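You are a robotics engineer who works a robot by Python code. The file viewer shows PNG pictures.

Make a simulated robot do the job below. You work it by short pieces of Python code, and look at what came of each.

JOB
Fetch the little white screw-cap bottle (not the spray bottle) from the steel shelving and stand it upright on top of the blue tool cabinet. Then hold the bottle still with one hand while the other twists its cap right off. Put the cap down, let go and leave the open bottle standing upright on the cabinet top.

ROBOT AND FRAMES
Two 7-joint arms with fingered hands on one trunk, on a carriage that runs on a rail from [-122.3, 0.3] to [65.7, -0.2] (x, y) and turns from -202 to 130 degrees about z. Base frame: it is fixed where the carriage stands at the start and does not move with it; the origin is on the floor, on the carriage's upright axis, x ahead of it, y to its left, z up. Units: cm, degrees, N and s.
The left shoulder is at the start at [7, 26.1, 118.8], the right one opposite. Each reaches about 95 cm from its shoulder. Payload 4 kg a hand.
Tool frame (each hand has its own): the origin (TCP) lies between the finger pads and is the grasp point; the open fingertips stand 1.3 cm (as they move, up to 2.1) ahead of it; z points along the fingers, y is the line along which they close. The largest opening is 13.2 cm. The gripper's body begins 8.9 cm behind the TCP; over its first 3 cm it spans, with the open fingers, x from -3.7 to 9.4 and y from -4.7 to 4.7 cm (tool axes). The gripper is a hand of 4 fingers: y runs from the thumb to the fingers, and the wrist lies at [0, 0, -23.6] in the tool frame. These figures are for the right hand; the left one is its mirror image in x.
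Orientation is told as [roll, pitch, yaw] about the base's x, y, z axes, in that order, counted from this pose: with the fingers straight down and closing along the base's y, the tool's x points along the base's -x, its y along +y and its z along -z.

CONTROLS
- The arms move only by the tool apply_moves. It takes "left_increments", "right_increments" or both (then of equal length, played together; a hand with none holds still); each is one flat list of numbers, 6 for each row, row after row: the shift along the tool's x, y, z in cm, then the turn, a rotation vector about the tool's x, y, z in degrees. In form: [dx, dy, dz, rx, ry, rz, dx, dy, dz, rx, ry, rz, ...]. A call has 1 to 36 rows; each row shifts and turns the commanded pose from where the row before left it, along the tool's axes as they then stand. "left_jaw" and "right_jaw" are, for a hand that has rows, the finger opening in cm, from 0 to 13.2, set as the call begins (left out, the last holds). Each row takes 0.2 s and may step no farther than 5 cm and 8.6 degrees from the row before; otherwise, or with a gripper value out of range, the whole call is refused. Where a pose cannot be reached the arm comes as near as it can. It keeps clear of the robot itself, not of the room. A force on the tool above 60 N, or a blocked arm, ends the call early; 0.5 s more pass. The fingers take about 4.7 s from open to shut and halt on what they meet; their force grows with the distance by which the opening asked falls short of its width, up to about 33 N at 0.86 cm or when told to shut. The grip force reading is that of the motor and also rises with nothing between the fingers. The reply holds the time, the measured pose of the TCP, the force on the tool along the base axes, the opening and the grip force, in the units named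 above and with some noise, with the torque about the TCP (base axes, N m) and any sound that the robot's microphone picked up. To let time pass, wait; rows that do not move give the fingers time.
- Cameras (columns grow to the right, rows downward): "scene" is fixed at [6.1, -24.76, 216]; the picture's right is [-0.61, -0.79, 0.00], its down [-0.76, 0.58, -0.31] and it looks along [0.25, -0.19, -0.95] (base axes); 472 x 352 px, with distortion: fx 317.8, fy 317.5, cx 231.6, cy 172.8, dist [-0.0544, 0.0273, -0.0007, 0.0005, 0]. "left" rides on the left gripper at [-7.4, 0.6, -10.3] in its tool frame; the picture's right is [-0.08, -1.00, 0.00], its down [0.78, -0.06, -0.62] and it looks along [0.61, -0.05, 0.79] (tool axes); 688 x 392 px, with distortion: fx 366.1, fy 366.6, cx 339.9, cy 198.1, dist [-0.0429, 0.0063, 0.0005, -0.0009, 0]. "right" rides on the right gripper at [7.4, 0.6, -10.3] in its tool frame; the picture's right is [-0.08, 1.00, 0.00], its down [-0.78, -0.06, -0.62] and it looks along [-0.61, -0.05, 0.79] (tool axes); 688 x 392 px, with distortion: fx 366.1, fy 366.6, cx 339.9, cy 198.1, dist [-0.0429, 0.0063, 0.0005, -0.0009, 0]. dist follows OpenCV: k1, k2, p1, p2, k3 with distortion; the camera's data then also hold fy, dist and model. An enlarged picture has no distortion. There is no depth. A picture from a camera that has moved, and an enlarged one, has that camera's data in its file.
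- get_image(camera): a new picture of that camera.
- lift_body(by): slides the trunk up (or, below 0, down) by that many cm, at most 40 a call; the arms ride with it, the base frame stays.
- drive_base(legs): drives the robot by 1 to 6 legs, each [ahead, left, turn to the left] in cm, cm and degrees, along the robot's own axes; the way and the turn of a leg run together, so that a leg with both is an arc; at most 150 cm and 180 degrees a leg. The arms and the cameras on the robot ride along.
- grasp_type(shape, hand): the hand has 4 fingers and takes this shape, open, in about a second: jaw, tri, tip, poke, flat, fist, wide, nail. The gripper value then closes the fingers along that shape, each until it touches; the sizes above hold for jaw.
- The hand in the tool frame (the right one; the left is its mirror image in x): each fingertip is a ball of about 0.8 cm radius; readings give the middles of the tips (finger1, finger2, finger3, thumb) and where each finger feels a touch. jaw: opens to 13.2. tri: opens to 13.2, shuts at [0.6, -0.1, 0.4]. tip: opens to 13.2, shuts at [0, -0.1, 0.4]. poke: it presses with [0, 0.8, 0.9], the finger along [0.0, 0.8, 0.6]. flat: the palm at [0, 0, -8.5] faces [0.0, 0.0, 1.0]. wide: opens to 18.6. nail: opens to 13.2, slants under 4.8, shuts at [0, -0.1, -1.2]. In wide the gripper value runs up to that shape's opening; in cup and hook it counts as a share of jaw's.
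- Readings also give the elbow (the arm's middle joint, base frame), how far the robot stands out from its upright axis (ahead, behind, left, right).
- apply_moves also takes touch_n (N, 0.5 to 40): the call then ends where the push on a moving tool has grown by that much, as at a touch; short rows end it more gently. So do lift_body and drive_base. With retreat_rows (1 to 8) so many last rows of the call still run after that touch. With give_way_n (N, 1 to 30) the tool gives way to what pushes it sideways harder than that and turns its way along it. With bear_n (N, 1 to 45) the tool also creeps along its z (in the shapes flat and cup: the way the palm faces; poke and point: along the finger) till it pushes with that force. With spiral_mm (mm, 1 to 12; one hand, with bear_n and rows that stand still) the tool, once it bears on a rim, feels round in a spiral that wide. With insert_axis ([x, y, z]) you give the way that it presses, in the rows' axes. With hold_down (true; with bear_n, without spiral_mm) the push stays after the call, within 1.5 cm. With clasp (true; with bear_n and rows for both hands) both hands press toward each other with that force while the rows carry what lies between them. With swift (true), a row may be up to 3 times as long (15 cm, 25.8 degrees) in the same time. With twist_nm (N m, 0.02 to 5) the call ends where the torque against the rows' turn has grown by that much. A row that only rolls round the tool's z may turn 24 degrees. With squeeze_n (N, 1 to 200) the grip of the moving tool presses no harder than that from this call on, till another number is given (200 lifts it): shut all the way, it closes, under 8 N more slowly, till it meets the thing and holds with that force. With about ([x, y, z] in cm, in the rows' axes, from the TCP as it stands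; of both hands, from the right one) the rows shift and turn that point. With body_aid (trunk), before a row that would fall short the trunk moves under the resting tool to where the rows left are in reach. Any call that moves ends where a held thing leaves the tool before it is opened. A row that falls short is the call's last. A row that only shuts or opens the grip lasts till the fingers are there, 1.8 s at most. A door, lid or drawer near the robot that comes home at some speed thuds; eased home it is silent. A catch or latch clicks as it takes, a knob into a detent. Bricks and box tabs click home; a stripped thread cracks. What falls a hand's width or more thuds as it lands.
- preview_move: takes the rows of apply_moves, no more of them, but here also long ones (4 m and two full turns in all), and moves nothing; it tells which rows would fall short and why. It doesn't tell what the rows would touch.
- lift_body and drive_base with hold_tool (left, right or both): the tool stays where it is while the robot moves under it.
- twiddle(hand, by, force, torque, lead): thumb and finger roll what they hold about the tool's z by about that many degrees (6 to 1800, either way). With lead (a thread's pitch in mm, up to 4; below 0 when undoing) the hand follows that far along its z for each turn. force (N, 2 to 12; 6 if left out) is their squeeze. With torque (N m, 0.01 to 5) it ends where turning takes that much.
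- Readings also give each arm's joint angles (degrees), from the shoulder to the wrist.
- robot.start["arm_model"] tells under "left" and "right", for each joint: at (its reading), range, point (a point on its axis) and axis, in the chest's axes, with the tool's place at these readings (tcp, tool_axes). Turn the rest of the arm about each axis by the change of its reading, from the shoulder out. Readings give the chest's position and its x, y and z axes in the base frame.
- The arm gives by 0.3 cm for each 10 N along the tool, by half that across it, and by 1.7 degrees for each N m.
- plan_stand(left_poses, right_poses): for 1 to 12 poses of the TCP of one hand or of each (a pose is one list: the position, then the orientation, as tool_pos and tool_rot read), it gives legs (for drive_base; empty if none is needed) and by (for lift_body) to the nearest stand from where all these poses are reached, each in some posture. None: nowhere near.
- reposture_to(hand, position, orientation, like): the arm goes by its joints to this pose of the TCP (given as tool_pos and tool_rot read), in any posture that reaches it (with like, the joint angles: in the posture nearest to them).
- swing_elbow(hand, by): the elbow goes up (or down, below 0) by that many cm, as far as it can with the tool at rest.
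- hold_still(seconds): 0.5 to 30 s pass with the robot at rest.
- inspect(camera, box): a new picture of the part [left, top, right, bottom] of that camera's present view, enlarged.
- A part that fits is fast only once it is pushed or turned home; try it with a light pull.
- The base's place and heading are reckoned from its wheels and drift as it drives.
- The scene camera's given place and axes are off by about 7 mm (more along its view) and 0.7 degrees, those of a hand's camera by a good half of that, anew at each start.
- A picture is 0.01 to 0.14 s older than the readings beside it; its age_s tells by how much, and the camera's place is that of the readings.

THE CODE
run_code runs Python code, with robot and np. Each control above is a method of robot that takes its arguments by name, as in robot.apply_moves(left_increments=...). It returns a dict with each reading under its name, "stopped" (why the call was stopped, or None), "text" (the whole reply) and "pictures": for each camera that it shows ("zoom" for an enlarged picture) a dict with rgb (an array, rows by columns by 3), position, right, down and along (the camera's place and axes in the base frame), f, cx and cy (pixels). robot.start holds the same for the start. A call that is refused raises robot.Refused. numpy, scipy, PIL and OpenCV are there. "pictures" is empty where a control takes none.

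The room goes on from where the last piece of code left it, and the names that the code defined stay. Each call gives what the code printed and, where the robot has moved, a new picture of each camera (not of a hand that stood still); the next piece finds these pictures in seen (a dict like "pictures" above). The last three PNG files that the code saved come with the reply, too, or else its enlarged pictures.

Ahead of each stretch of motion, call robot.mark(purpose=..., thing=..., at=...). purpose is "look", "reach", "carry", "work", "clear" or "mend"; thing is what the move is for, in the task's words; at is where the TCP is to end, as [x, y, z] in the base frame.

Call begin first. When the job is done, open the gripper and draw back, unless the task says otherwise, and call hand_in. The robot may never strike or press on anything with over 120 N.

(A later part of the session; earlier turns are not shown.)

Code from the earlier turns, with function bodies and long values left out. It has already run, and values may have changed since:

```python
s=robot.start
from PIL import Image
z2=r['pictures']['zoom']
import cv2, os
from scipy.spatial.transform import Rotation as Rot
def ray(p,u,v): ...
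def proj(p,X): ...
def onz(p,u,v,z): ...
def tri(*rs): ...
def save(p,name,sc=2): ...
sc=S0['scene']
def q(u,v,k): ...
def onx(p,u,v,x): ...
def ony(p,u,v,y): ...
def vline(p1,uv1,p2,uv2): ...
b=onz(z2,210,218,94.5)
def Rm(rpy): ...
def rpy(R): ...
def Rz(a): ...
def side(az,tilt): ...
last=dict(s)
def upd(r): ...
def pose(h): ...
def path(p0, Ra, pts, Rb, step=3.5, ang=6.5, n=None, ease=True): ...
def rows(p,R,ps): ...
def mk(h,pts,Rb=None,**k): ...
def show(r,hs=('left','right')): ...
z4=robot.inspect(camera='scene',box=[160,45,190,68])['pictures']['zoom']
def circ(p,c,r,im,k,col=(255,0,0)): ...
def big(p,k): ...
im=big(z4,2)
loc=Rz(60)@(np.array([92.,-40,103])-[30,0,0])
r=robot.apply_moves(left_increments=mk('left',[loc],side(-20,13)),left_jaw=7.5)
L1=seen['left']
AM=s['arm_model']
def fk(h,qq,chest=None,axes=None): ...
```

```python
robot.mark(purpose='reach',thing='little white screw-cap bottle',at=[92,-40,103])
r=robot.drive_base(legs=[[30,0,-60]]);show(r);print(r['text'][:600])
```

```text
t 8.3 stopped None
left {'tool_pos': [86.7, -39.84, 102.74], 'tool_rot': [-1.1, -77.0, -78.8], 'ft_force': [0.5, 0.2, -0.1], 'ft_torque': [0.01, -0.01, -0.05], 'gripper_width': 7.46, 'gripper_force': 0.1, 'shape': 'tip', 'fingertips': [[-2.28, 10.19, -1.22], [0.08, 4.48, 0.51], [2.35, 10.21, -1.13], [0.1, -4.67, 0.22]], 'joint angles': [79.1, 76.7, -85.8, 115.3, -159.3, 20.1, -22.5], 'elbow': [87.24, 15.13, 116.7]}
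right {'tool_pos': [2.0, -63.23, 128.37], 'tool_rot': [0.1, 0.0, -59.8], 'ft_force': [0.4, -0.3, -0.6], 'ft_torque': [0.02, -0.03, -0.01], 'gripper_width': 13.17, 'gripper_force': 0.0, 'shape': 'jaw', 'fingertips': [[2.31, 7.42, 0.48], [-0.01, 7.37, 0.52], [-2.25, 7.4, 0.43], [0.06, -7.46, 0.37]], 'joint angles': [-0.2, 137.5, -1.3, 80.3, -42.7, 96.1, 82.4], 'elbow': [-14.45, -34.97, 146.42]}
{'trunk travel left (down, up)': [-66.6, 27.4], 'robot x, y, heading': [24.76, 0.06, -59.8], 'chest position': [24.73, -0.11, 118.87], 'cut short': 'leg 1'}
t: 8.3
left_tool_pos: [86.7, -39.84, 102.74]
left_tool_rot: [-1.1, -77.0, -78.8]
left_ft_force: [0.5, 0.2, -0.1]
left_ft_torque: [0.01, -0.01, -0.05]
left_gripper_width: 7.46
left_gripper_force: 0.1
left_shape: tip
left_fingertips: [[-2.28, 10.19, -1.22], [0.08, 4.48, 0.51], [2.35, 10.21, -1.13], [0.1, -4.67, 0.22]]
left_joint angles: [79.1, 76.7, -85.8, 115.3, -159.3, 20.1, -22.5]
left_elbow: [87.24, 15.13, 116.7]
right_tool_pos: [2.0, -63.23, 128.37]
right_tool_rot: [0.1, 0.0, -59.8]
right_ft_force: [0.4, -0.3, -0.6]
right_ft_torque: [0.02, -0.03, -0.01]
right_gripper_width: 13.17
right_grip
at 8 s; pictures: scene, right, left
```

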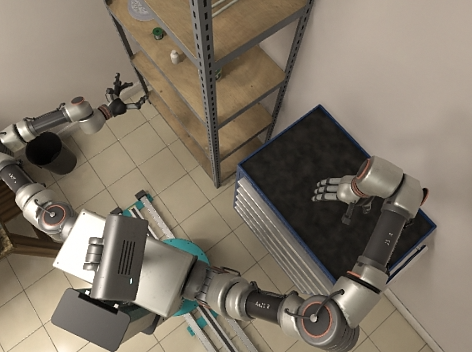

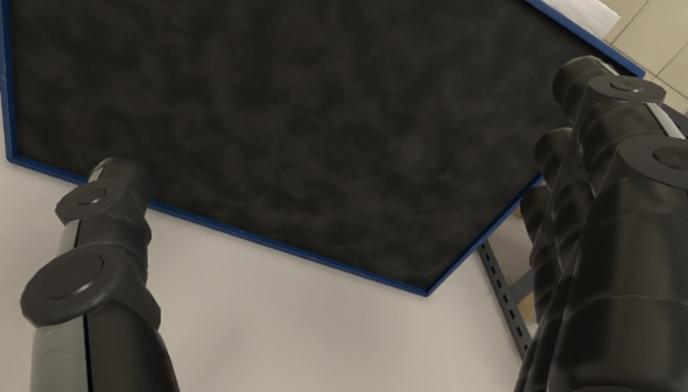

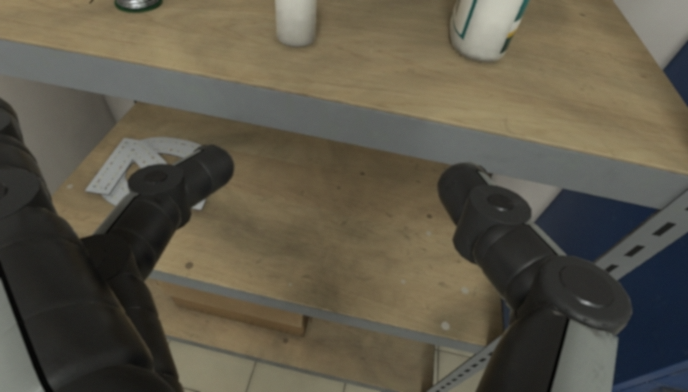

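```python
L2=seen['left'];R2=seen['right'];S2=seen['scene']
za=robot.inspect(camera='left',box=[240,0,354,65])['pictures']['zoom']
zb=robot.inspect(camera='right',box=[380,255,480,312])['pictures']['zoom']
zc=robot.inspect(camera='right',box=[0,125,100,182])['pictures']['zoom']
zwide=robot.inspect(camera='left',box=[130,0,470,194])['pictures']['zoom']
save(za,'a.png',2);save(zb,'b.png',1);save(zc,'c.png',1)
print(tri(ray(L2,297,35),ray(z2,210,218)))
print(onz(L2,297,35,94.5))
print('cab corners',tri(ray(R2,427,295),ray(sc,*q(960,314,3))),tri(ray(R2,7,160),ray(sc,*q(1309,678,3))),tri(ray(R2,645,73),ray(sc,*q(714,493,3))))
```

```text
(array([ 94.28, -60.68,  96.65]), [0.014607510263877013, 0.014607510263868041])
[ 95.39 -64.69  94.5 ]
cab corners (array([ 38.15, -98.62,  96.31]), [1.412918934713159, 1.4129189347131712]) (array([-25.06, -91.66, 105.39]), [0.5050950473342345, 0.5050950473342337]) (array([ 39.16, -53.26,  94.7 ]), [0.2641005142735449, 0.26410051427354386])
at 8 s; pictures: a.png, b.png, c.png
```

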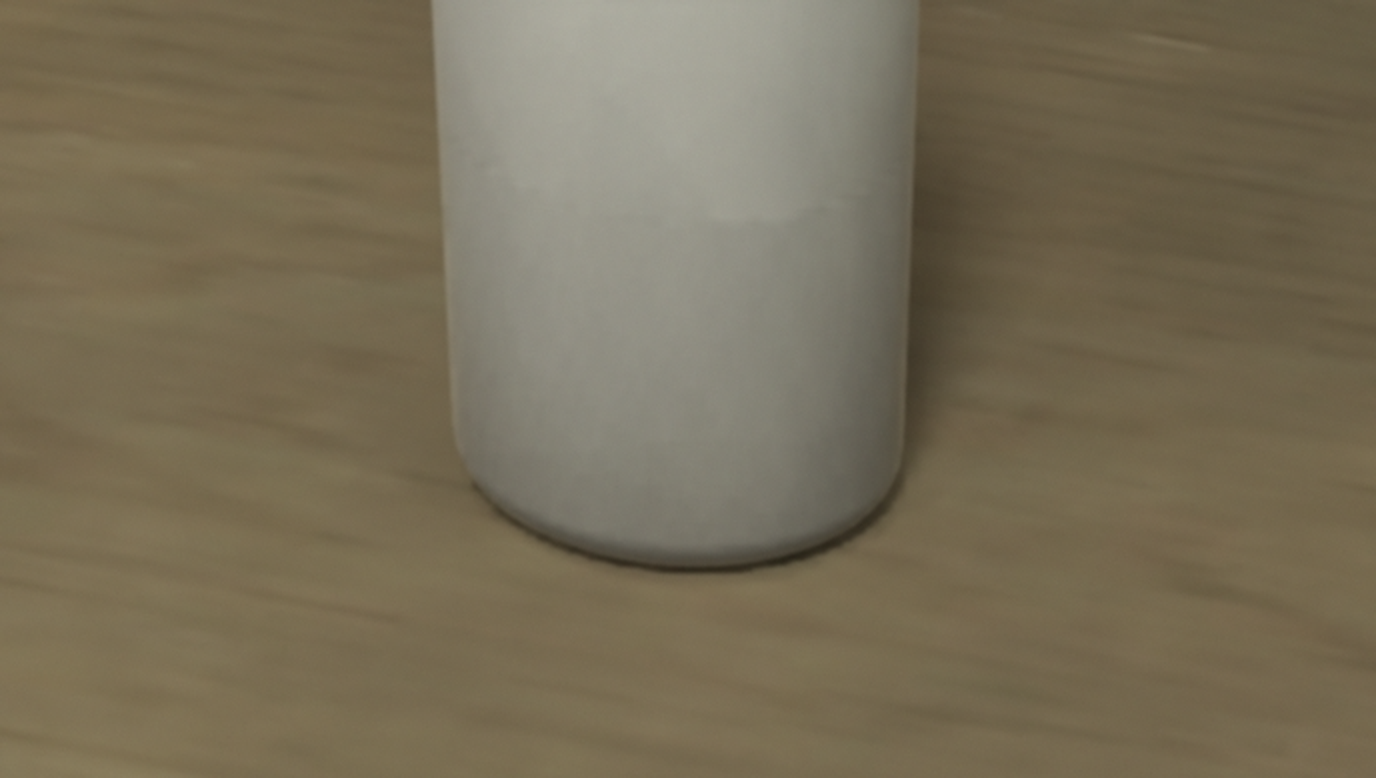

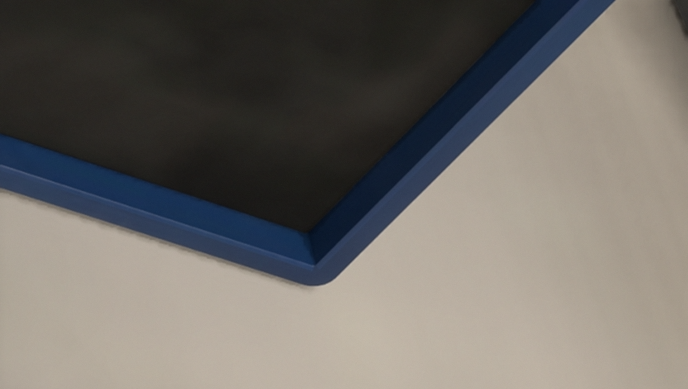

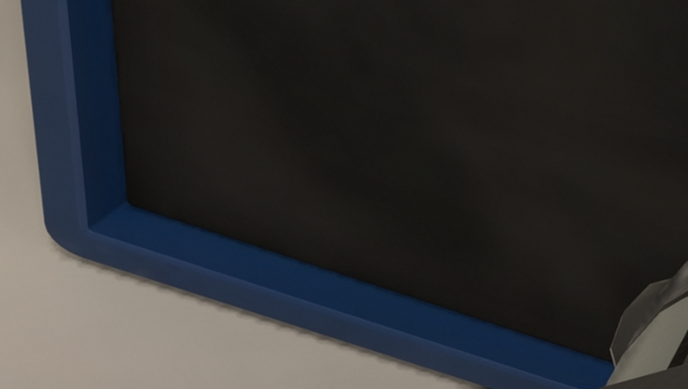

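```python
def vh(p,uv0,uv1,z0):
    b=onz(p,*uv0,z0);o,d=ray(p,*uv1);t=((b-o)[:2]@d[:2])/(d[:2]@d[:2]);return b,o+t*d
print(vh(zb,(310,232),(315,265),96));print(vh(zc,(128,204),(89,232),96))
for z in (94.5,95.5,96.5): print(z,onz(L2,0,38,z),onz(L2,688,174,z),onz(za,*q(685,568,2),z))
robot.mark(purpose='reach',thing='little white screw-cap bottle',at=[94.6,-61.5,99.5])
r=robot.apply_moves(left_increments=mk('left',[[91,-45,102.7],[92.7,-53.5,102]],side(-76,14),step=2.5));show(r,['left'])
```

```text
(array([ 36.89, -99.26,  96.  ]), array([ 36.84, -99.31,  97.09]))
(array([-30.55, -99.29,  96.  ]), array([-30.56, -99.29,  97.13]))
94.5 [120.18 -56.05  94.5 ] [ 61.92 -55.15  94.5 ] [ 94.84 -62.47  94.5 ]
95.5 [118.25 -54.67  95.5 ] [ 63.29 -53.82  95.5 ] [ 94.34 -60.73  95.5 ]
96.5 [116.33 -53.29  96.5 ] [ 64.65 -52.5   96.5 ] [ 93.85 -58.98  96.5 ]
t 10.3 stopped None
left {'tool_pos': [92.55, -53.56, 101.97], 'tool_rot': [0.0, -75.9, -76.4], 'ft_force': [-0.4, 1.0, 0.1], 'ft_torque': [0.01, 0.03, 0.02], 'gripper_width': 7.46, 'gripper_force': 0.0, 'shape': 'tip', 'fingertips': [[-2.28, 10.19, -1.22], [0.08, 4.48, 0.51], [2.35, 10.21, -1.13], [0.1, -4.67, 0.22]], 'joint angles': [79.7, 55.7, -84.5, 84.3, -143.3, 15.8, -40.4], 'elbow': [87.36, 1.3, 115.02]}
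{"left joints allow a turn about the tool's z of": [160.0, -330.0], 'trunk travel left (down, up)': [-66.6, 27.4], 'robot x, y, heading': [24.78, 0.06, -59.9], 'chest position': [24.74, -0.06, 118.84]}
at 10 s; pictures: scene, left
```

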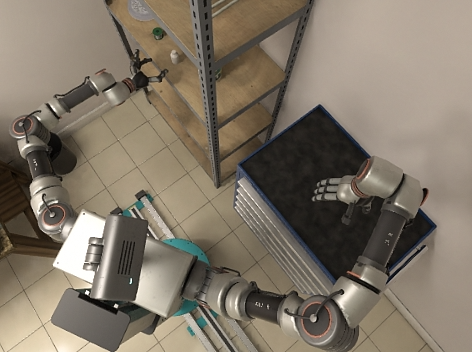

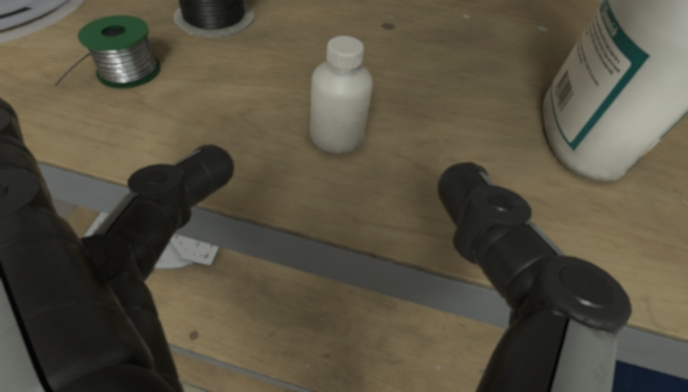

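```python
L3=seen['left']
zd=robot.inspect(camera='left',box=[225,28,455,160])['pictures']['zoom']
save(zd,'a.png',2)
for z in (94.5,95,95.5,96): print(z,onz(L3,40,163,z),onz(L3,688,341,z),onz(L3,338,153.5,z))
# plane sweep between the two views
def ortho(p,z,xs,ys):
    X,Y=np.meshgrid(xs,ys);P=np.stack([X,Y,np.full_like(X,z)],-1).reshape(-1,3)-p['position']
    c=np.c_[P@p['right'],P@p['down'],P@p['along']]
    f=p['f'];K=np.array([[f,0,p['cx']],[0,p.get('fy',f),p['cy']],[0,0,1.]])
    d=np.array(p['dist'],float) if p.get('dist') is not None else np.zeros(5)
    uv=cv2.projectPoints(c,np.zeros(3),np.zeros(3),K,d)[0].reshape(len(ys),len(xs),2).astype(np.float32)
    return cv2.remap(p['rgb'],uv[...,0],uv[...,1],cv2.INTER_LINEAR)
```

```text
94.5 [111.75 -55.49  94.5 ] [ 74.45 -55.22  94.5 ] [ 94.71 -62.09  94.5 ]
95 [111.16 -55.2   95.  ] [ 74.94 -54.93  95.  ] [ 94.61 -61.6   95.  ]
95.5 [110.57 -54.9   95.5 ] [ 75.44 -54.64  95.5 ] [ 94.52 -61.11  95.5 ]
96 [109.97 -54.6   96.  ] [ 75.94 -54.35  96.  ] [ 94.42 -60.62  96.  ]
at 10 s; pictures: a.png
```

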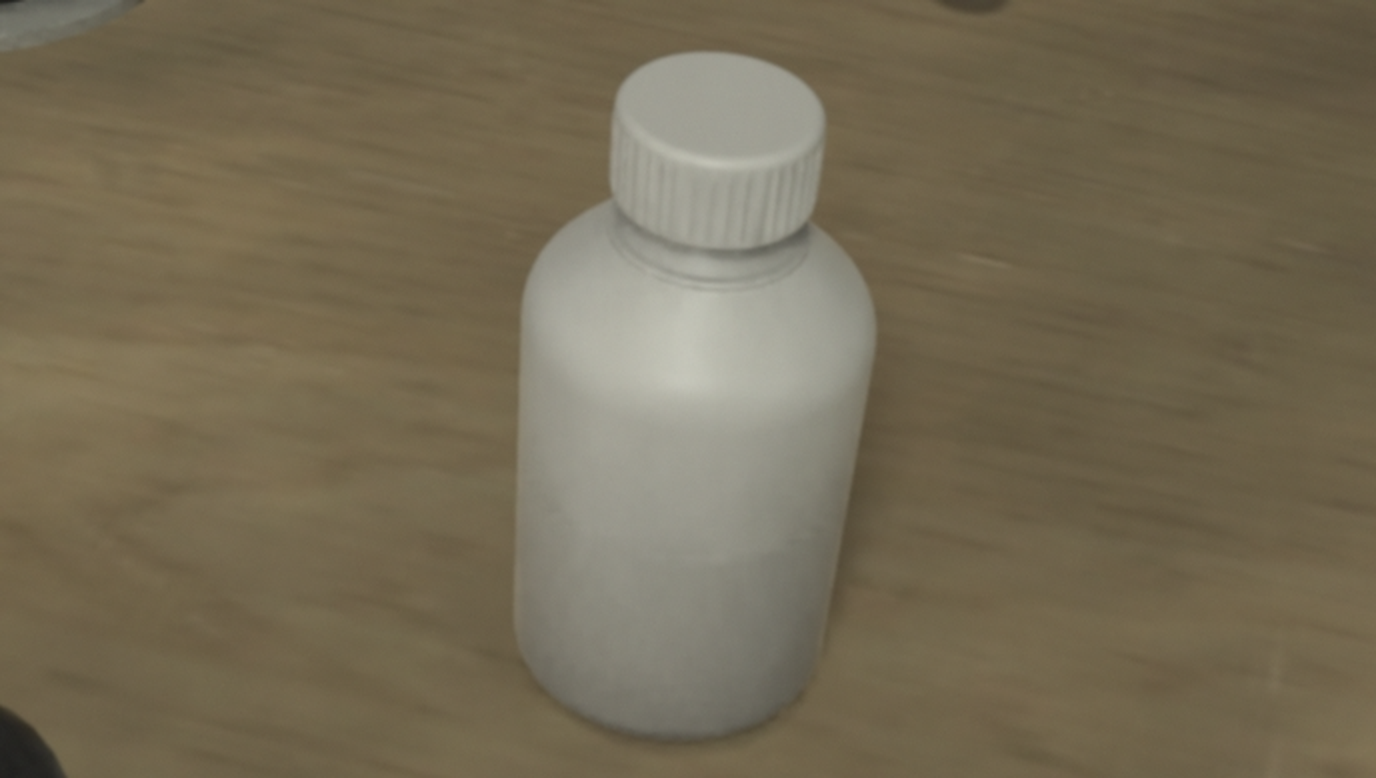

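```python
from scipy.optimize import least_squares
print('scratch',tri(ray(za,*q(1190,46,2)),ray(zd,*q(985,262,2))))
print('foot',tri(ray(za,*q(685,568,2)),ray(zd,*q(668,740,2))))
def sd(p,uv,c):
    o,d=ray(p,*q(*uv,2));n=np.array([-d[1],d[0]])/np.linalg.norm(d[:2]);return abs(n@(c-o[:2]))
E=[(za,(434,10)),(za,(453,400)),(za,(920,10)),(za,(906,400)),(zd,(521,340)),(zd,(515,600)),(zd,(873,370)),(zd,(830,620))]
def res(v):
    c=v[:2];r=v[2];z=v[3]
    o=[sd(p,uv,c)-r for p,uv in E]
    for p,uv in [(za,(685,568)),(za,(560,545)),(za,(820,545)),(zd,(668,740)),(zd,(580,717)),(zd,(760,722))]:
        o.append(np.linalg.norm(onz(p,*q(*uv,2),z+.08)[:2]-c)-(r-.1))
    return o
f=least_squares(res,[95,-63,1.8,95]);print(f.x,f.fun)
bx,by,br,bz=f.x
o,d=ray(zd,*q(721,107,2));t=((f.x[:2]-o[:2])@d[:2])/(d[:2]@d[:2]);print('top',o+t*d)
H=(o+t*d)[2]-bz
im=big(zd,2)
for h,r_ in [(0.2,br),(4.5,br),(H-1.05,1.03),(H-.05,1.03)]: circ(zd,[bx,by,bz+h],r_,im,2)
Image.fromarray(im).save('a.png');print(H)
p,R=pose('left')
for tp in last['left_fingertips']: print(proj(L3,p+R@tp))
```

```text
scratch (array([ 92.86, -72.58,  94.69]), [0.1245535868434525, 0.12455358684342993])
foot (array([ 94.65, -61.64,  94.96]), [0.05238430467317044, 0.05238430467314718])
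[ 95.08 -63.2    1.77  94.92] [-0.04 -0.02  0.04  0.02  0.01  0.03 -0.01 -0.02 -0.   -0.   -0.01  0.
  0.05 -0.03]
top [ 95.08 -63.2  101.44]
6.517124006663096
[ -5.65 119.16]
[223.26 167.93]
[ 59.28 236.5 ]
[477.57 189.5 ]
at 10 s; pictures: a.png
```

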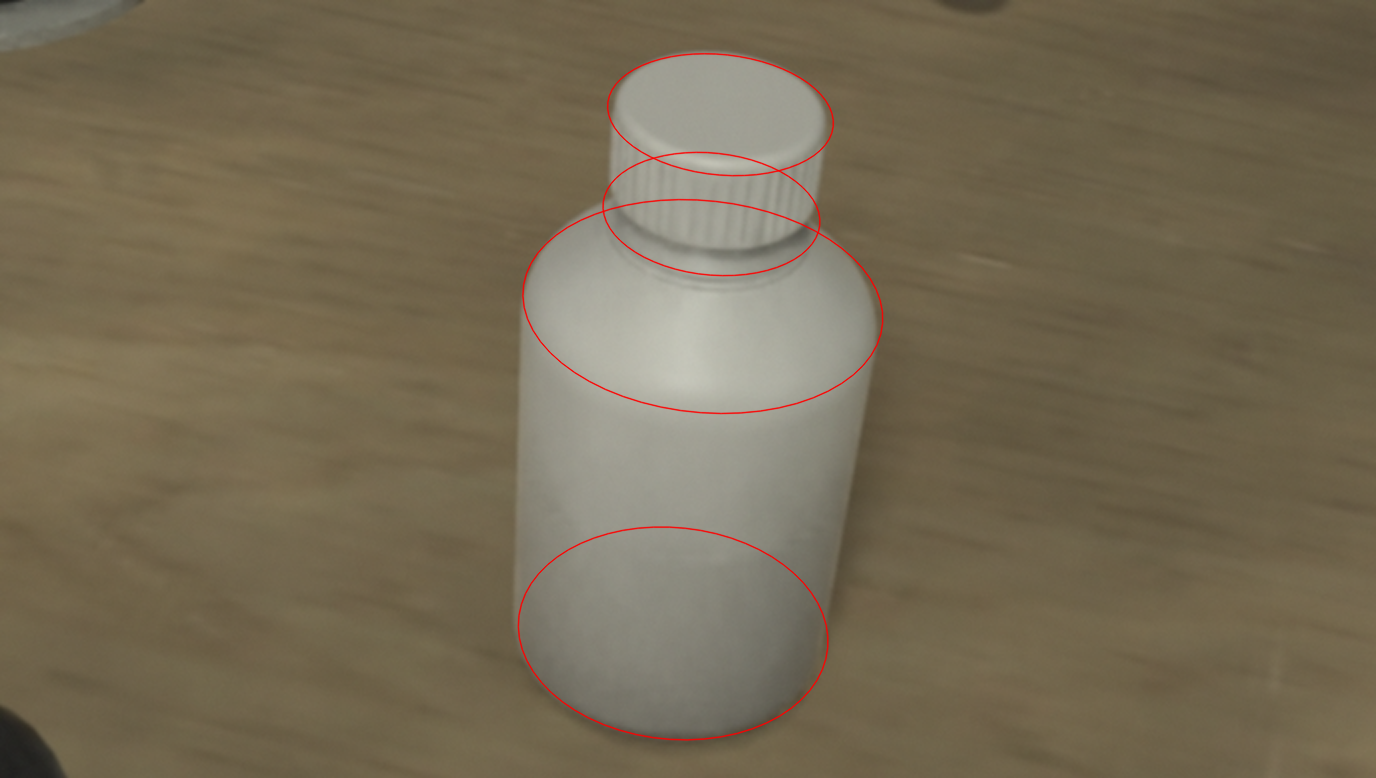

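```python
ze=robot.inspect(camera='left',box=[165,80,515,280])['pictures']['zoom']
def corr(p,off):
    p=dict(p);p['position']=np.array(p['position'])+off[0]*np.array(p['right'])+off[1]*np.array(p['down'])+off[2]*np.array(p['along']);return p
def ball(p,c,r,im,k,col=(255,0,0)):
    d=c-p['position'];D=np.linalg.norm(d);d/=D;a=np.cross(d,p['down']);a/=np.linalg.norm(a);b_=np.cross(d,a)
    pts=np.array([(proj(p,c+r*(np.cos(t)*a+np.sin(t)*b_))+.5)*k-.5 for t in np.linspace(0,2*np.pi,60)])
    cv2.polylines(im,[np.round(pts*16).astype(np.int32)],True,col,1,cv2.LINE_AA,4)
offL=[.47,.06,-.2]
im=big(ze,2)
for tp in last['left_fingertips']:
    ball(ze,p+R@tp,.8,im,2);ball(corr(ze,offL),p+R@tp,.8,im,2,(0,255,0))
Image.fromarray(im).save('a.png')
zf=robot.get_image(camera='right')['pictures']['right']
im=big(zf,2);p2,R2_=pose('right')
for tp in last['right_fingertips']: ball(zf,p2+R2_@tp,.8,im,2)
Image.fromarray(im).save('b.png')
```

```text
at 10 s; pictures: a.png, b.png
```

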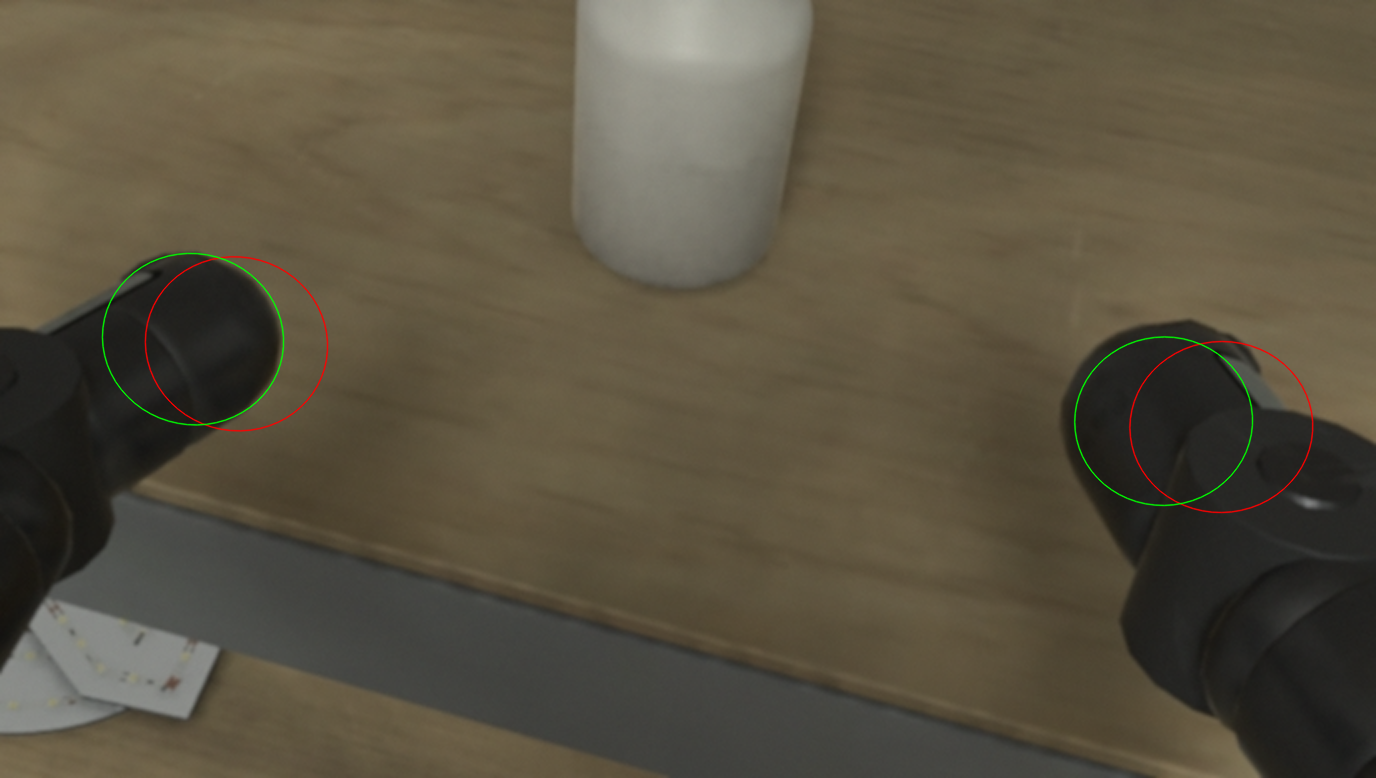

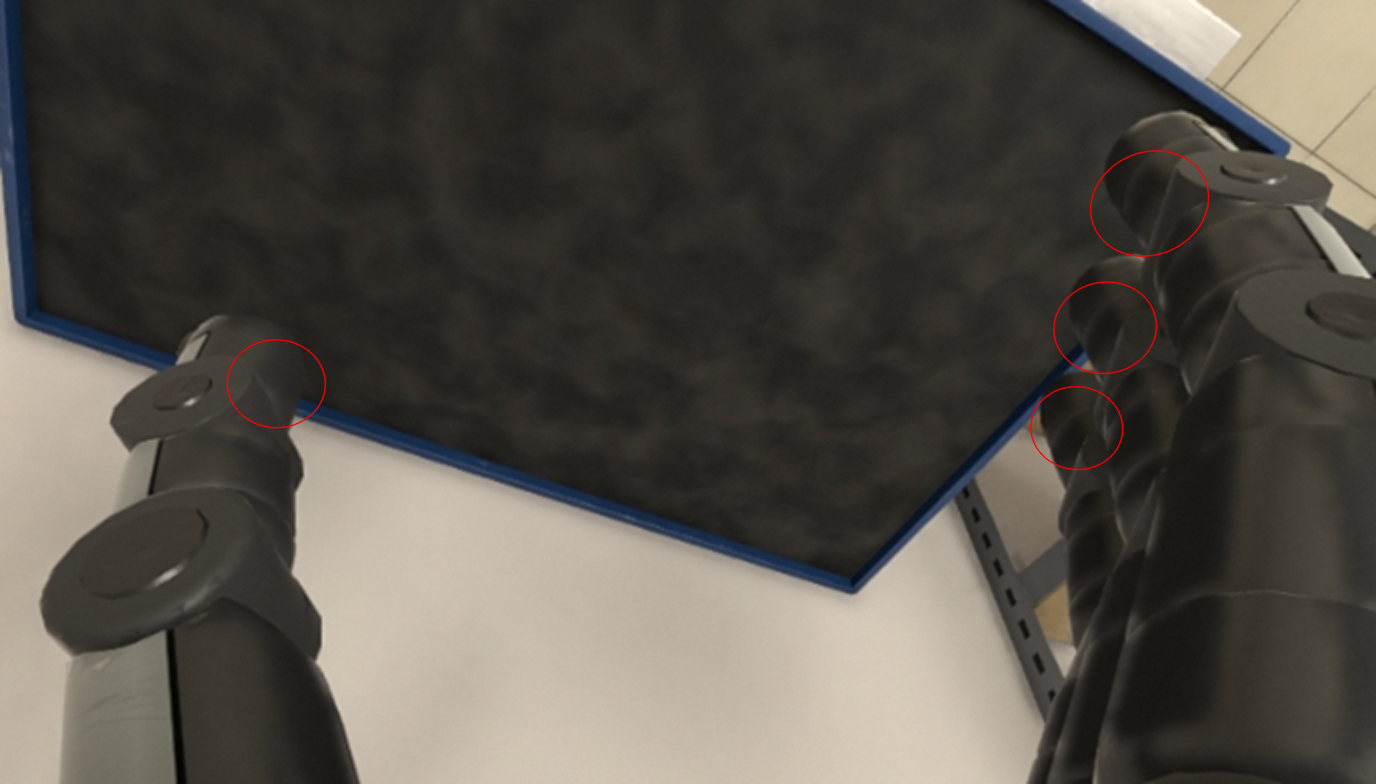

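```python
offL=[.45,.1,-.12]
B=np.array([bx,by,bz])+corr(L3,offL)['position']-L3['position'];print(B)
Rg=side(-76,14)
G=B+[0,0,3.6]-Rg@[0,-.05,.35];print(G)
robot.mark(purpose='reach',thing='little white screw-cap bottle',at=list(G))
r=robot.apply_moves(left_increments=mk('left',[G-Rg[:,2]*3+[0,0,.8],G],Rg,step=1.5),left_jaw=6.0,touch_n=6);show(r,['left'])
zg=robot.inspect(camera='left',box=[165,60,515,260])['pictures']['zoom']
im=big(zg,2);p,R=pose('left');c=corr(zg,offL)
for tp in last['left_fingertips']: ball(c,p+R@tp,.8,im,2,(0,255,0));print(p+R@tp)
for h,r_ in [(0.2,br),(H-.05,.97)]: circ(c,B+[0,0,h],r_,im,2)
Image.fromarray(im).save('a.png')
```

```text
[ 94.61 -63.16  94.99]
[ 94.57 -62.82  98.67]
t 14.8 stopped None
left {'tool_pos': [94.89, -62.71, 98.83], 'tool_rot': [-0.1, -76.0, -75.8], 'ft_force': [-0.4, -1.1, 0.4], 'ft_torque': [0.03, -0.02, -0.03], 'gripper_width': 5.95, 'gripper_force': 0.1, 'shape': 'tip', 'fingertips': [[-2.28, 10.28, -1.23], [0.03, 3.79, 0.5], [2.3, 10.24, -1.27], [0.03, -3.95, 0.36]], 'joint angles': [85.2, 38.2, -98.5, 57.0, -135.4, 3.6, -40.8], 'elbow': [84.16, -9.78, 115.72]}
{"left joints allow a turn about the tool's z of": [160.0, -250.0], 'trunk travel left (down, up)': [-66.6, 27.4], 'robot x, y, heading': [24.78, 0.06, -59.9], 'chest position': [24.73, -0.09, 118.84]}
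[104.7  -59.58 101.34]
[ 98.68 -62.25  98.68]
[104.38 -58.48  96.9 ]
[ 91.14 -64.    98.72]
at 15 s; pictures: scene, left, a.png
```

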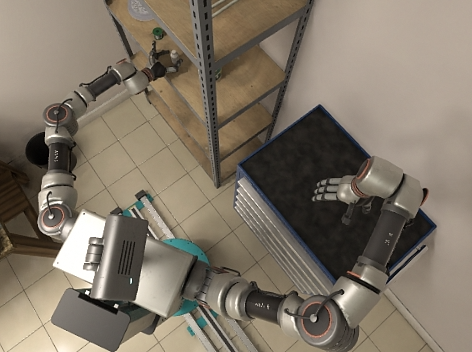

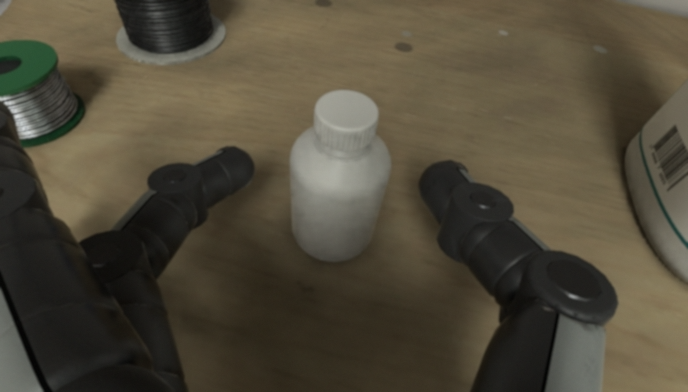

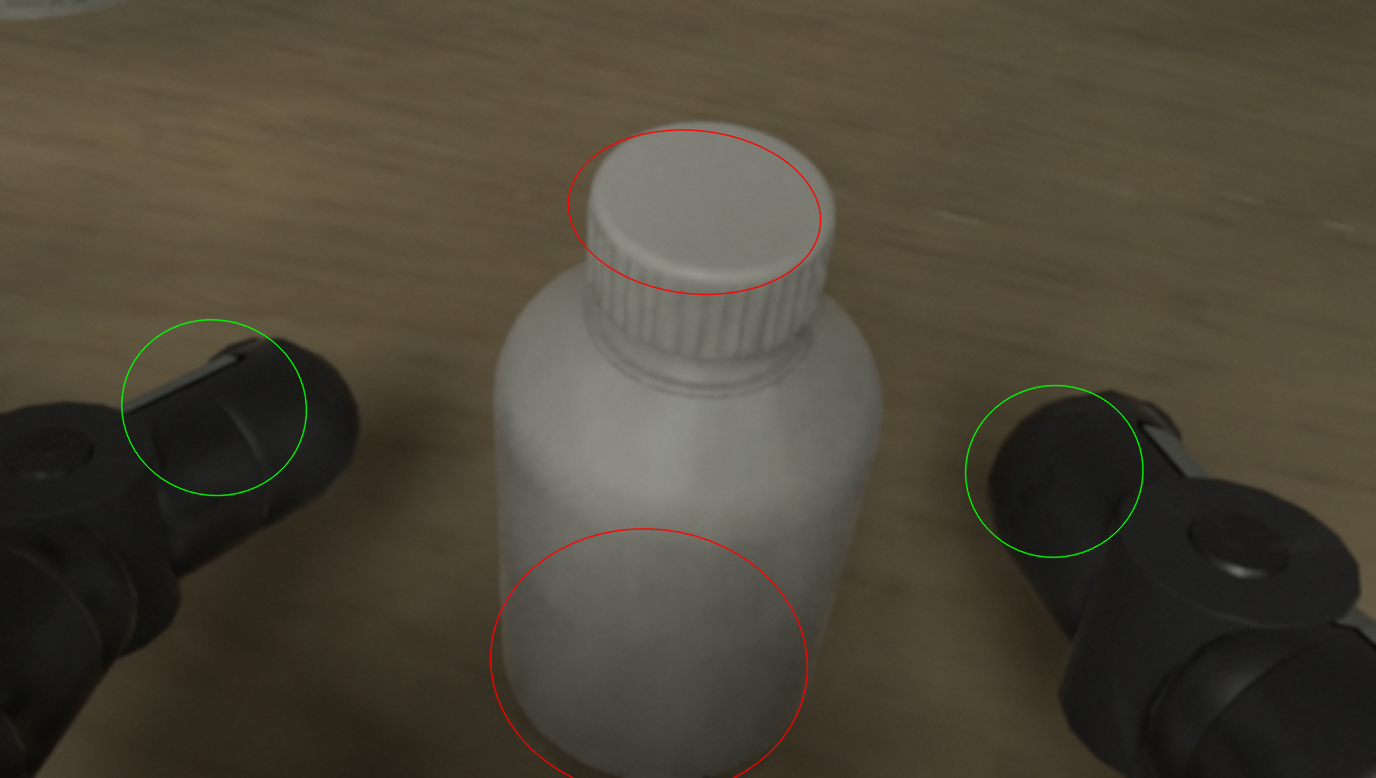

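```python
def toolcam(pic,h,off=(0,0,0)):
    c=dict(pic);sg=-1 if h=='left' else 1
    al=np.array([-.6141*sg,-.0485,.7877]);rt=np.array([-.0785,.9969*sg,0.]);al/=np.linalg.norm(al);rt-=al*(al@rt);rt/=np.linalg.norm(rt)
    c['position']=np.array([7.4*sg,.6,-10.3]);c['along']=al;c['right']=rt;c['down']=np.cross(al,rt)
    return corr(c,off)
print(R.T@(zg['position']-p),R.T@zg['along'],R.T@zg['right'],R.T@zg['down'])
c=toolcam(zg,'left');print(c['right'],c['down'])
im=big(zg,2)
for tp in last['left_fingertips']: ball(c,np.array(tp),.8,im,2,(0,255,0))
# bottle from this one picture (known size)
def fitb(pic,E,topuv):
    def res(v):
        o=[sd(pic,uv,v[:2])-br for uv in E]
        o+=list((proj(pic,[v[0],v[1],v[2]+H])-q(*topuv,2))*12/pic['f'])
        return o
    o,d=ray(pic,*q(*topuv,2));g=o+12*d
    f=least_squares(res,[g[0],g[1],g[2]-H]);return f.x,f.fun
v,e=fitb(zg,[(496,450),(503,650),(874,450),(822,650)],(711,198));print(v,e)
camt=R.T@(zg['position']-p)
for h in (0,3.6,H): print(h,R.T@(v+[0,0,h]-zg['position'])+c['position'])
print(tri(ray(zg,*q(711,198,2)),ray(zd,*q(721,107,2))))
Image.fromarray(im).save('a.png')
```

```text
[ -7.25   0.47 -10.15] [ 0.62 -0.05  0.79] [-0.08 -1.    0.  ] [ 0.78 -0.06 -0.62]
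[-0.08 -1.   -0.  ] [ 0.79 -0.06 -0.62]
[ 95.02 -63.48  94.76] [-0.01  0.02 -0.02  0.01 -0.01 -0.  ]
0 [3.61 0.07 1.6 ]
3.6 [0.12 0.07 0.72]
6.517124006663096 [-2.71  0.06  0.02]
(array([ 95.05, -63.37, 101.35]), [0.05773355294453603, 0.057733552944552055])
at 15 s; pictures: a.png
```

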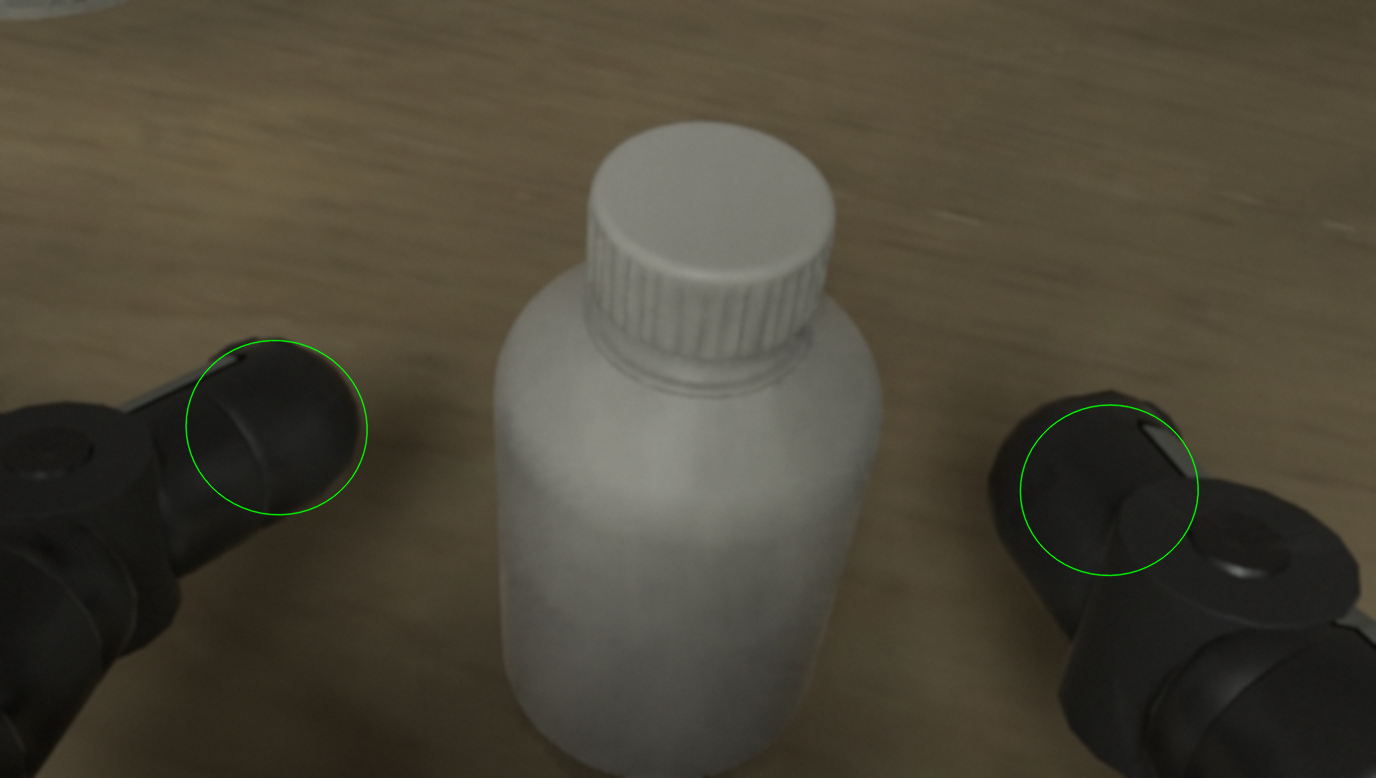

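```python
offL=[.13,.03,-.1]
Z=[0.]*6
r=robot.apply_moves(left_increments=[.2,0,.3,0,0,0]+Z*5,left_jaw=0,squeeze_n=15);show(r,['left'])
zh=robot.inspect(camera='left',box=[130,55,550,295])['pictures']['zoom']
```

```text
t 16.4 stopped None
left {'tool_pos': [94.8, -63.03, 98.47], 'tool_rot': [0.1, -75.9, -75.9], 'ft_force': [-0.9, -0.4, 0.0], 'mean force': [-0.06, -0.08, 0.08], 'ft_torque': [-0.02, -0.01, 0.04], 'gripper_width': 2.98, 'gripper_force': 15.0, 'shape': 'tip', 'fingertips': [[-2.28, 10.07, -1.16], [0.02, 2.29, 0.44], [2.18, 10.06, -1.05], [0.02, -2.45, 0.39]], 'touch': [None, [-0.05, 1.66, 0.49], None, [0.05, -1.8, 0.44]], 'joint angles': [84.9, 37.8, -98.5, 56.3, -135.5, 3.4, -40.8], 'elbow': [84.04, -9.7, 115.75]}
{"left joints allow a turn about the tool's z of": [160.0, -250.0], 'trunk travel left (down, up)': [-66.6, 27.4], 'robot x, y, heading': [24.78, 0.06, -59.9], 'chest position': [24.74, -0.08, 118.84]}
at 16 s; pictures: scene, left, 030_zoom.png
```

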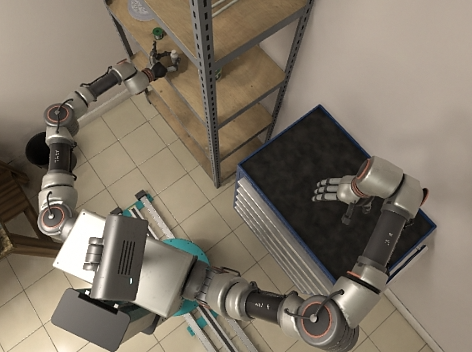

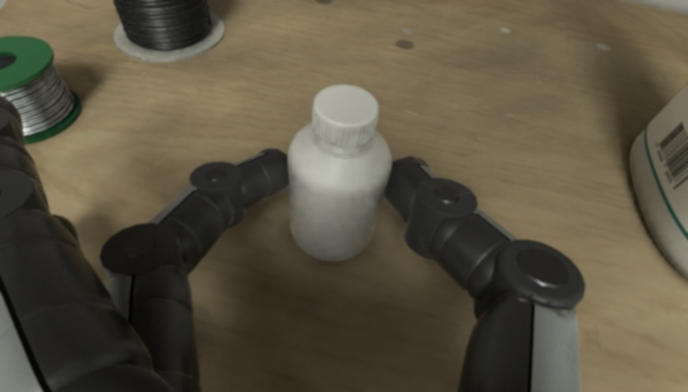

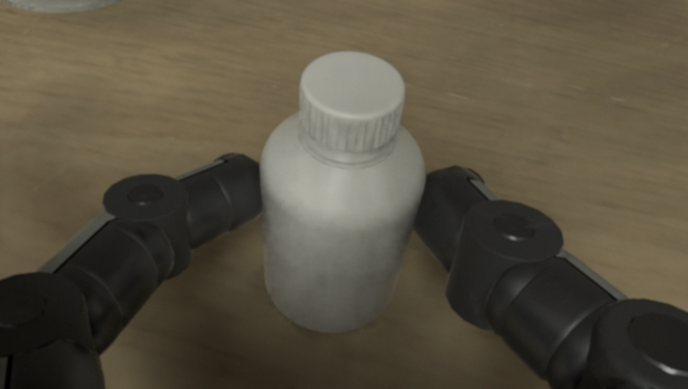

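```python
from scipy.interpolate import CubicSpline,PchipInterpolator
p,R=pose('left');Rhold=R.copy();pg=p.copy()
def spl(p,R,W,n):
    # W rows: x,y,z,dyaw
    W=np.array([list(p)+[0]]+W,float);t=np.r_[0,np.cumsum(np.linalg.norm(np.diff(W[:,:3],axis=0),axis=1))]
    f=PchipInterpolator(t,W);T=np.linspace(0,t[-1],600);P=f(T);L=np.r_[0,np.cumsum(np.linalg.norm(np.diff(P[:,:3],axis=0),axis=1))]
    u=np.linspace(0,1,n+1)[1:];a=.2;v=1/(1-a);u=np.where(u<a,v*u*u/(2*a),np.where(u>1-a,1-v*(1-u)**2/(2*a),v*(u-a/2)))
    return [(w[:3],Rz(w[3])@R) for w in f(np.interp(u*L[-1],L,T))]
ps=spl(p,R,[[94.6,-62.3,101,0],[91,-53,103.5,-4],[80,-45.5,105,-18],[60,-42.5,106,-38],[40,-45.5,106,-50],[26,-55,105.5,-57],[18,-64,105,-59]],34)
inc=rows(p,R,ps);a=np.array(inc).reshape(-1,6);print(np.linalg.norm(a[:,:3],axis=1).max(),np.linalg.norm(a[:,3:],axis=1).max())
for P_,R_ in ps[::2]: print(P_,P_+R_@[0,11,-.5],P_+R_@[0,0,-23.6])
print(robot.preview_move(left_increments=inc)['text'])
```

```text
3.5458596978404837 3.988895609933554
[ 94.79 -62.99  98.73] [105.34 -59.83  98.85] [ 89.18 -40.8  104.48]
[ 94.65 -62.47 100.74] [105.19 -59.3  100.86] [ 89.03 -40.28 106.48]
[ 93.57 -58.93 102.43] [104.17 -55.93 102.56] [ 88.32 -36.65 108.18]
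[ 91.17 -53.26 103.44] [101.91 -50.8  103.57] [ 87.04 -30.75 109.19]
[ 86.12 -48.45 104.4 ] [ 97.06 -47.22 104.53] [ 84.57 -25.61 110.15]
[ 79.77 -45.44 105.02] [ 90.77 -45.73 105.14] [ 81.39 -22.6  110.77]
[ 72.88 -43.84 105.52] [ 83.74 -45.61 105.65] [ 77.53 -21.43 111.27]
[ 65.87 -42.81 105.88] [ 76.44 -45.9  106.01] [ 73.25 -21.14 111.63]
[ 58.79 -42.51 106.  ] [ 68.99 -46.67 106.13] [ 68.35 -21.72 111.75]
[ 51.73 -43.11 106.  ] [ 61.56 -48.07 106.13] [ 62.93 -23.14 111.75]
[ 44.75 -44.35 106.  ] [ 54.21 -49.98 106.13] [ 57.3  -25.21 111.75]
[ 37.92 -46.23 105.98] [ 47.   -52.45 106.11] [ 51.67 -27.93 111.73]
[ 31.91 -49.95 105.79] [ 40.62 -56.68 105.92] [ 46.69 -32.47 111.54]
[ 26.52 -54.54 105.52] [ 34.94 -61.64 105.65] [ 42.02 -37.7  111.27]
[ 22.07 -58.92 105.28] [ 30.32 -66.21 105.41] [ 37.96 -42.45 111.03]
[ 19.41 -62.12 105.11] [ 27.58 -69.5  105.23] [ 35.47 -45.82 110.85]
[ 18.15 -63.79 105.01] [ 26.3  -71.19 105.14] [ 34.28 -47.54 110.76]
every row is in reach
left fingertips at the last pose, as now bent (base frame): [[25.6, -70.9, 107.5], [19.4, -66.1, 104.8], [26.4, -70.1, 103.0], [16.1, -62.6, 104.8]]
at 16 s; pictures: scene
```

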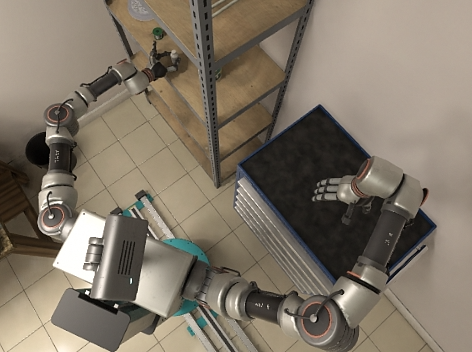

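```python
ps=spl(p,R,[[94.6,-62.3,101,0],[91,-53,103.5,-4],[80,-45,105,-18],[60,-41,106,-38],[40,-44,106,-50],[26,-54,105.5,-57],[18,-64,105,-59]],34)
robot.mark(purpose='carry',thing='little white screw-cap bottle',at=[18,-64,100])
r=robot.apply_moves(left_increments=rows(p,R,ps));show(r,['left'])
print(fk('left',last['left_joint angles'])[:2])
```

```text
t 23.6 stopped None
left {'tool_pos': [18.1, -64.08, 104.9], 'tool_rot': [0.3, -75.9, -134.7], 'ft_force': [0.6, 0.1, -0.2], 'ft_torque': [-0.01, 0.0, -0.01], 'gripper_width': 2.94, 'gripper_force': 14.9, 'shape': 'tip', 'fingertips': [[-2.27, 7.79, 0.3], [0.0, 2.16, 0.52], [2.28, 7.75, 0.21], [-0.04, -2.3, 0.33]], 'touch': [None, [-0.02, 1.79, 0.44], None, [0.0, -1.78, 0.3]], 'joint angles': [90.5, -10.2, -97.0, 72.4, -132.9, 10.7, -43.1], 'elbow': [60.62, -29.34, 118.84]}
{"left joints allow a turn about the tool's z of": [170.0, -180.0], 'trunk travel left (down, up)': [-66.6, 27.4], 'robot x, y, heading': [24.78, 0.06, -59.9], 'chest position': [24.7, -0.08, 119.08]}
(array([[ 44.46,   3.3 , 119.08],
       [ 50.79,   6.97, 119.08],
       [ 54.6 ,  -3.53, 119.17],
       [ 60.58, -29.12, 119.01],
       [ 54.17, -38.03, 117.94],
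       [ 34.16, -47.77, 110.75],
       [ 30.43, -51.58, 109.42]]), array([[-0.86, -0.5 , -0.  ],
       [-0.  ,  0.01,  1.  ],
       [-0.34,  0.94, -0.01],
       [ 0.12,  0.03, -0.99],
       [ 0.79,  0.61,  0.12],
       [ 0.36, -0.6 ,  0.71],
       [ 0.68,  0.69,  0.24]]))
at 24 s; pictures: scene, left
```

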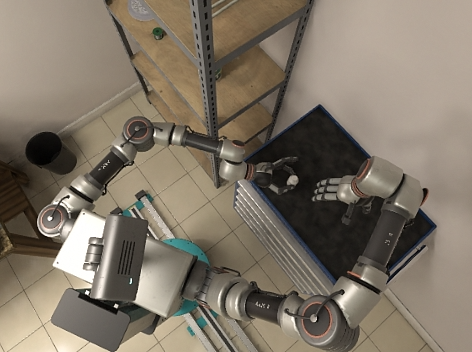

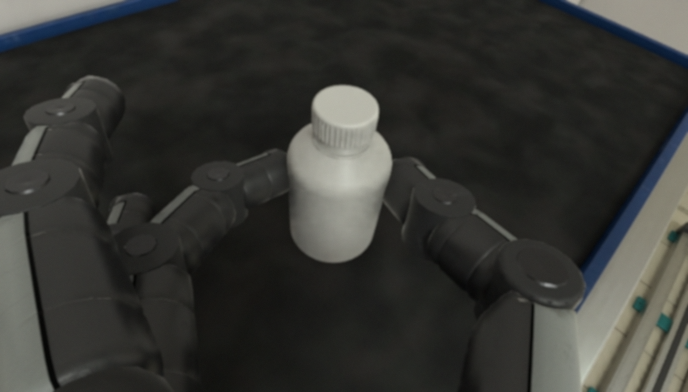

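```python
L4=seen['left'];R4=robot.get_image(camera='right')['pictures']['right']
for z in (95,96,97,98):
    print(z,'L back',onz(L4,0,51,z)[:2],onz(L4,150,8,z)[:2],'side',onz(L4,620,38,z)[:2],'front',onz(L4,587,265,z)[:2],'| R back',onz(zb,310,232,z)[:2],onz(zc,128,204,z)[:2],'front',onz(R4,560,27,z)[:2])
save(R4,'a.png',2);save(L4,'b.png',2)
```

```text
95 L back [  25.06 -101.8 ] [  10.63 -101.45] side [-30.52 -64.72] front [  4.37 -54.69] | R back [  37.78 -100.26] [ -31.23 -100.29] front [ 25.37 -54.35]
96 L back [ 25.02 -99.6 ] [ 11.33 -99.27] side [-27.72 -64.42] front [  5.4 -54.9] | R back [ 36.89 -99.26] [-30.55 -99.29] front [ 24.76 -54.4 ]
97 L back [ 24.99 -97.39] [ 12.04 -97.08] side [-24.91 -64.12] front [  6.42 -55.11] | R back [ 36.   -98.26] [-29.86 -98.3 ] front [ 24.15 -54.45]
98 L back [ 24.95 -95.19] [ 12.74 -94.9 ] side [-22.1  -63.81] front [  7.44 -55.32] | R back [ 35.11 -97.27] [-29.18 -97.3 ] front [ 23.54 -54.5 ]
at 24 s; pictures: a.png, b.png
```

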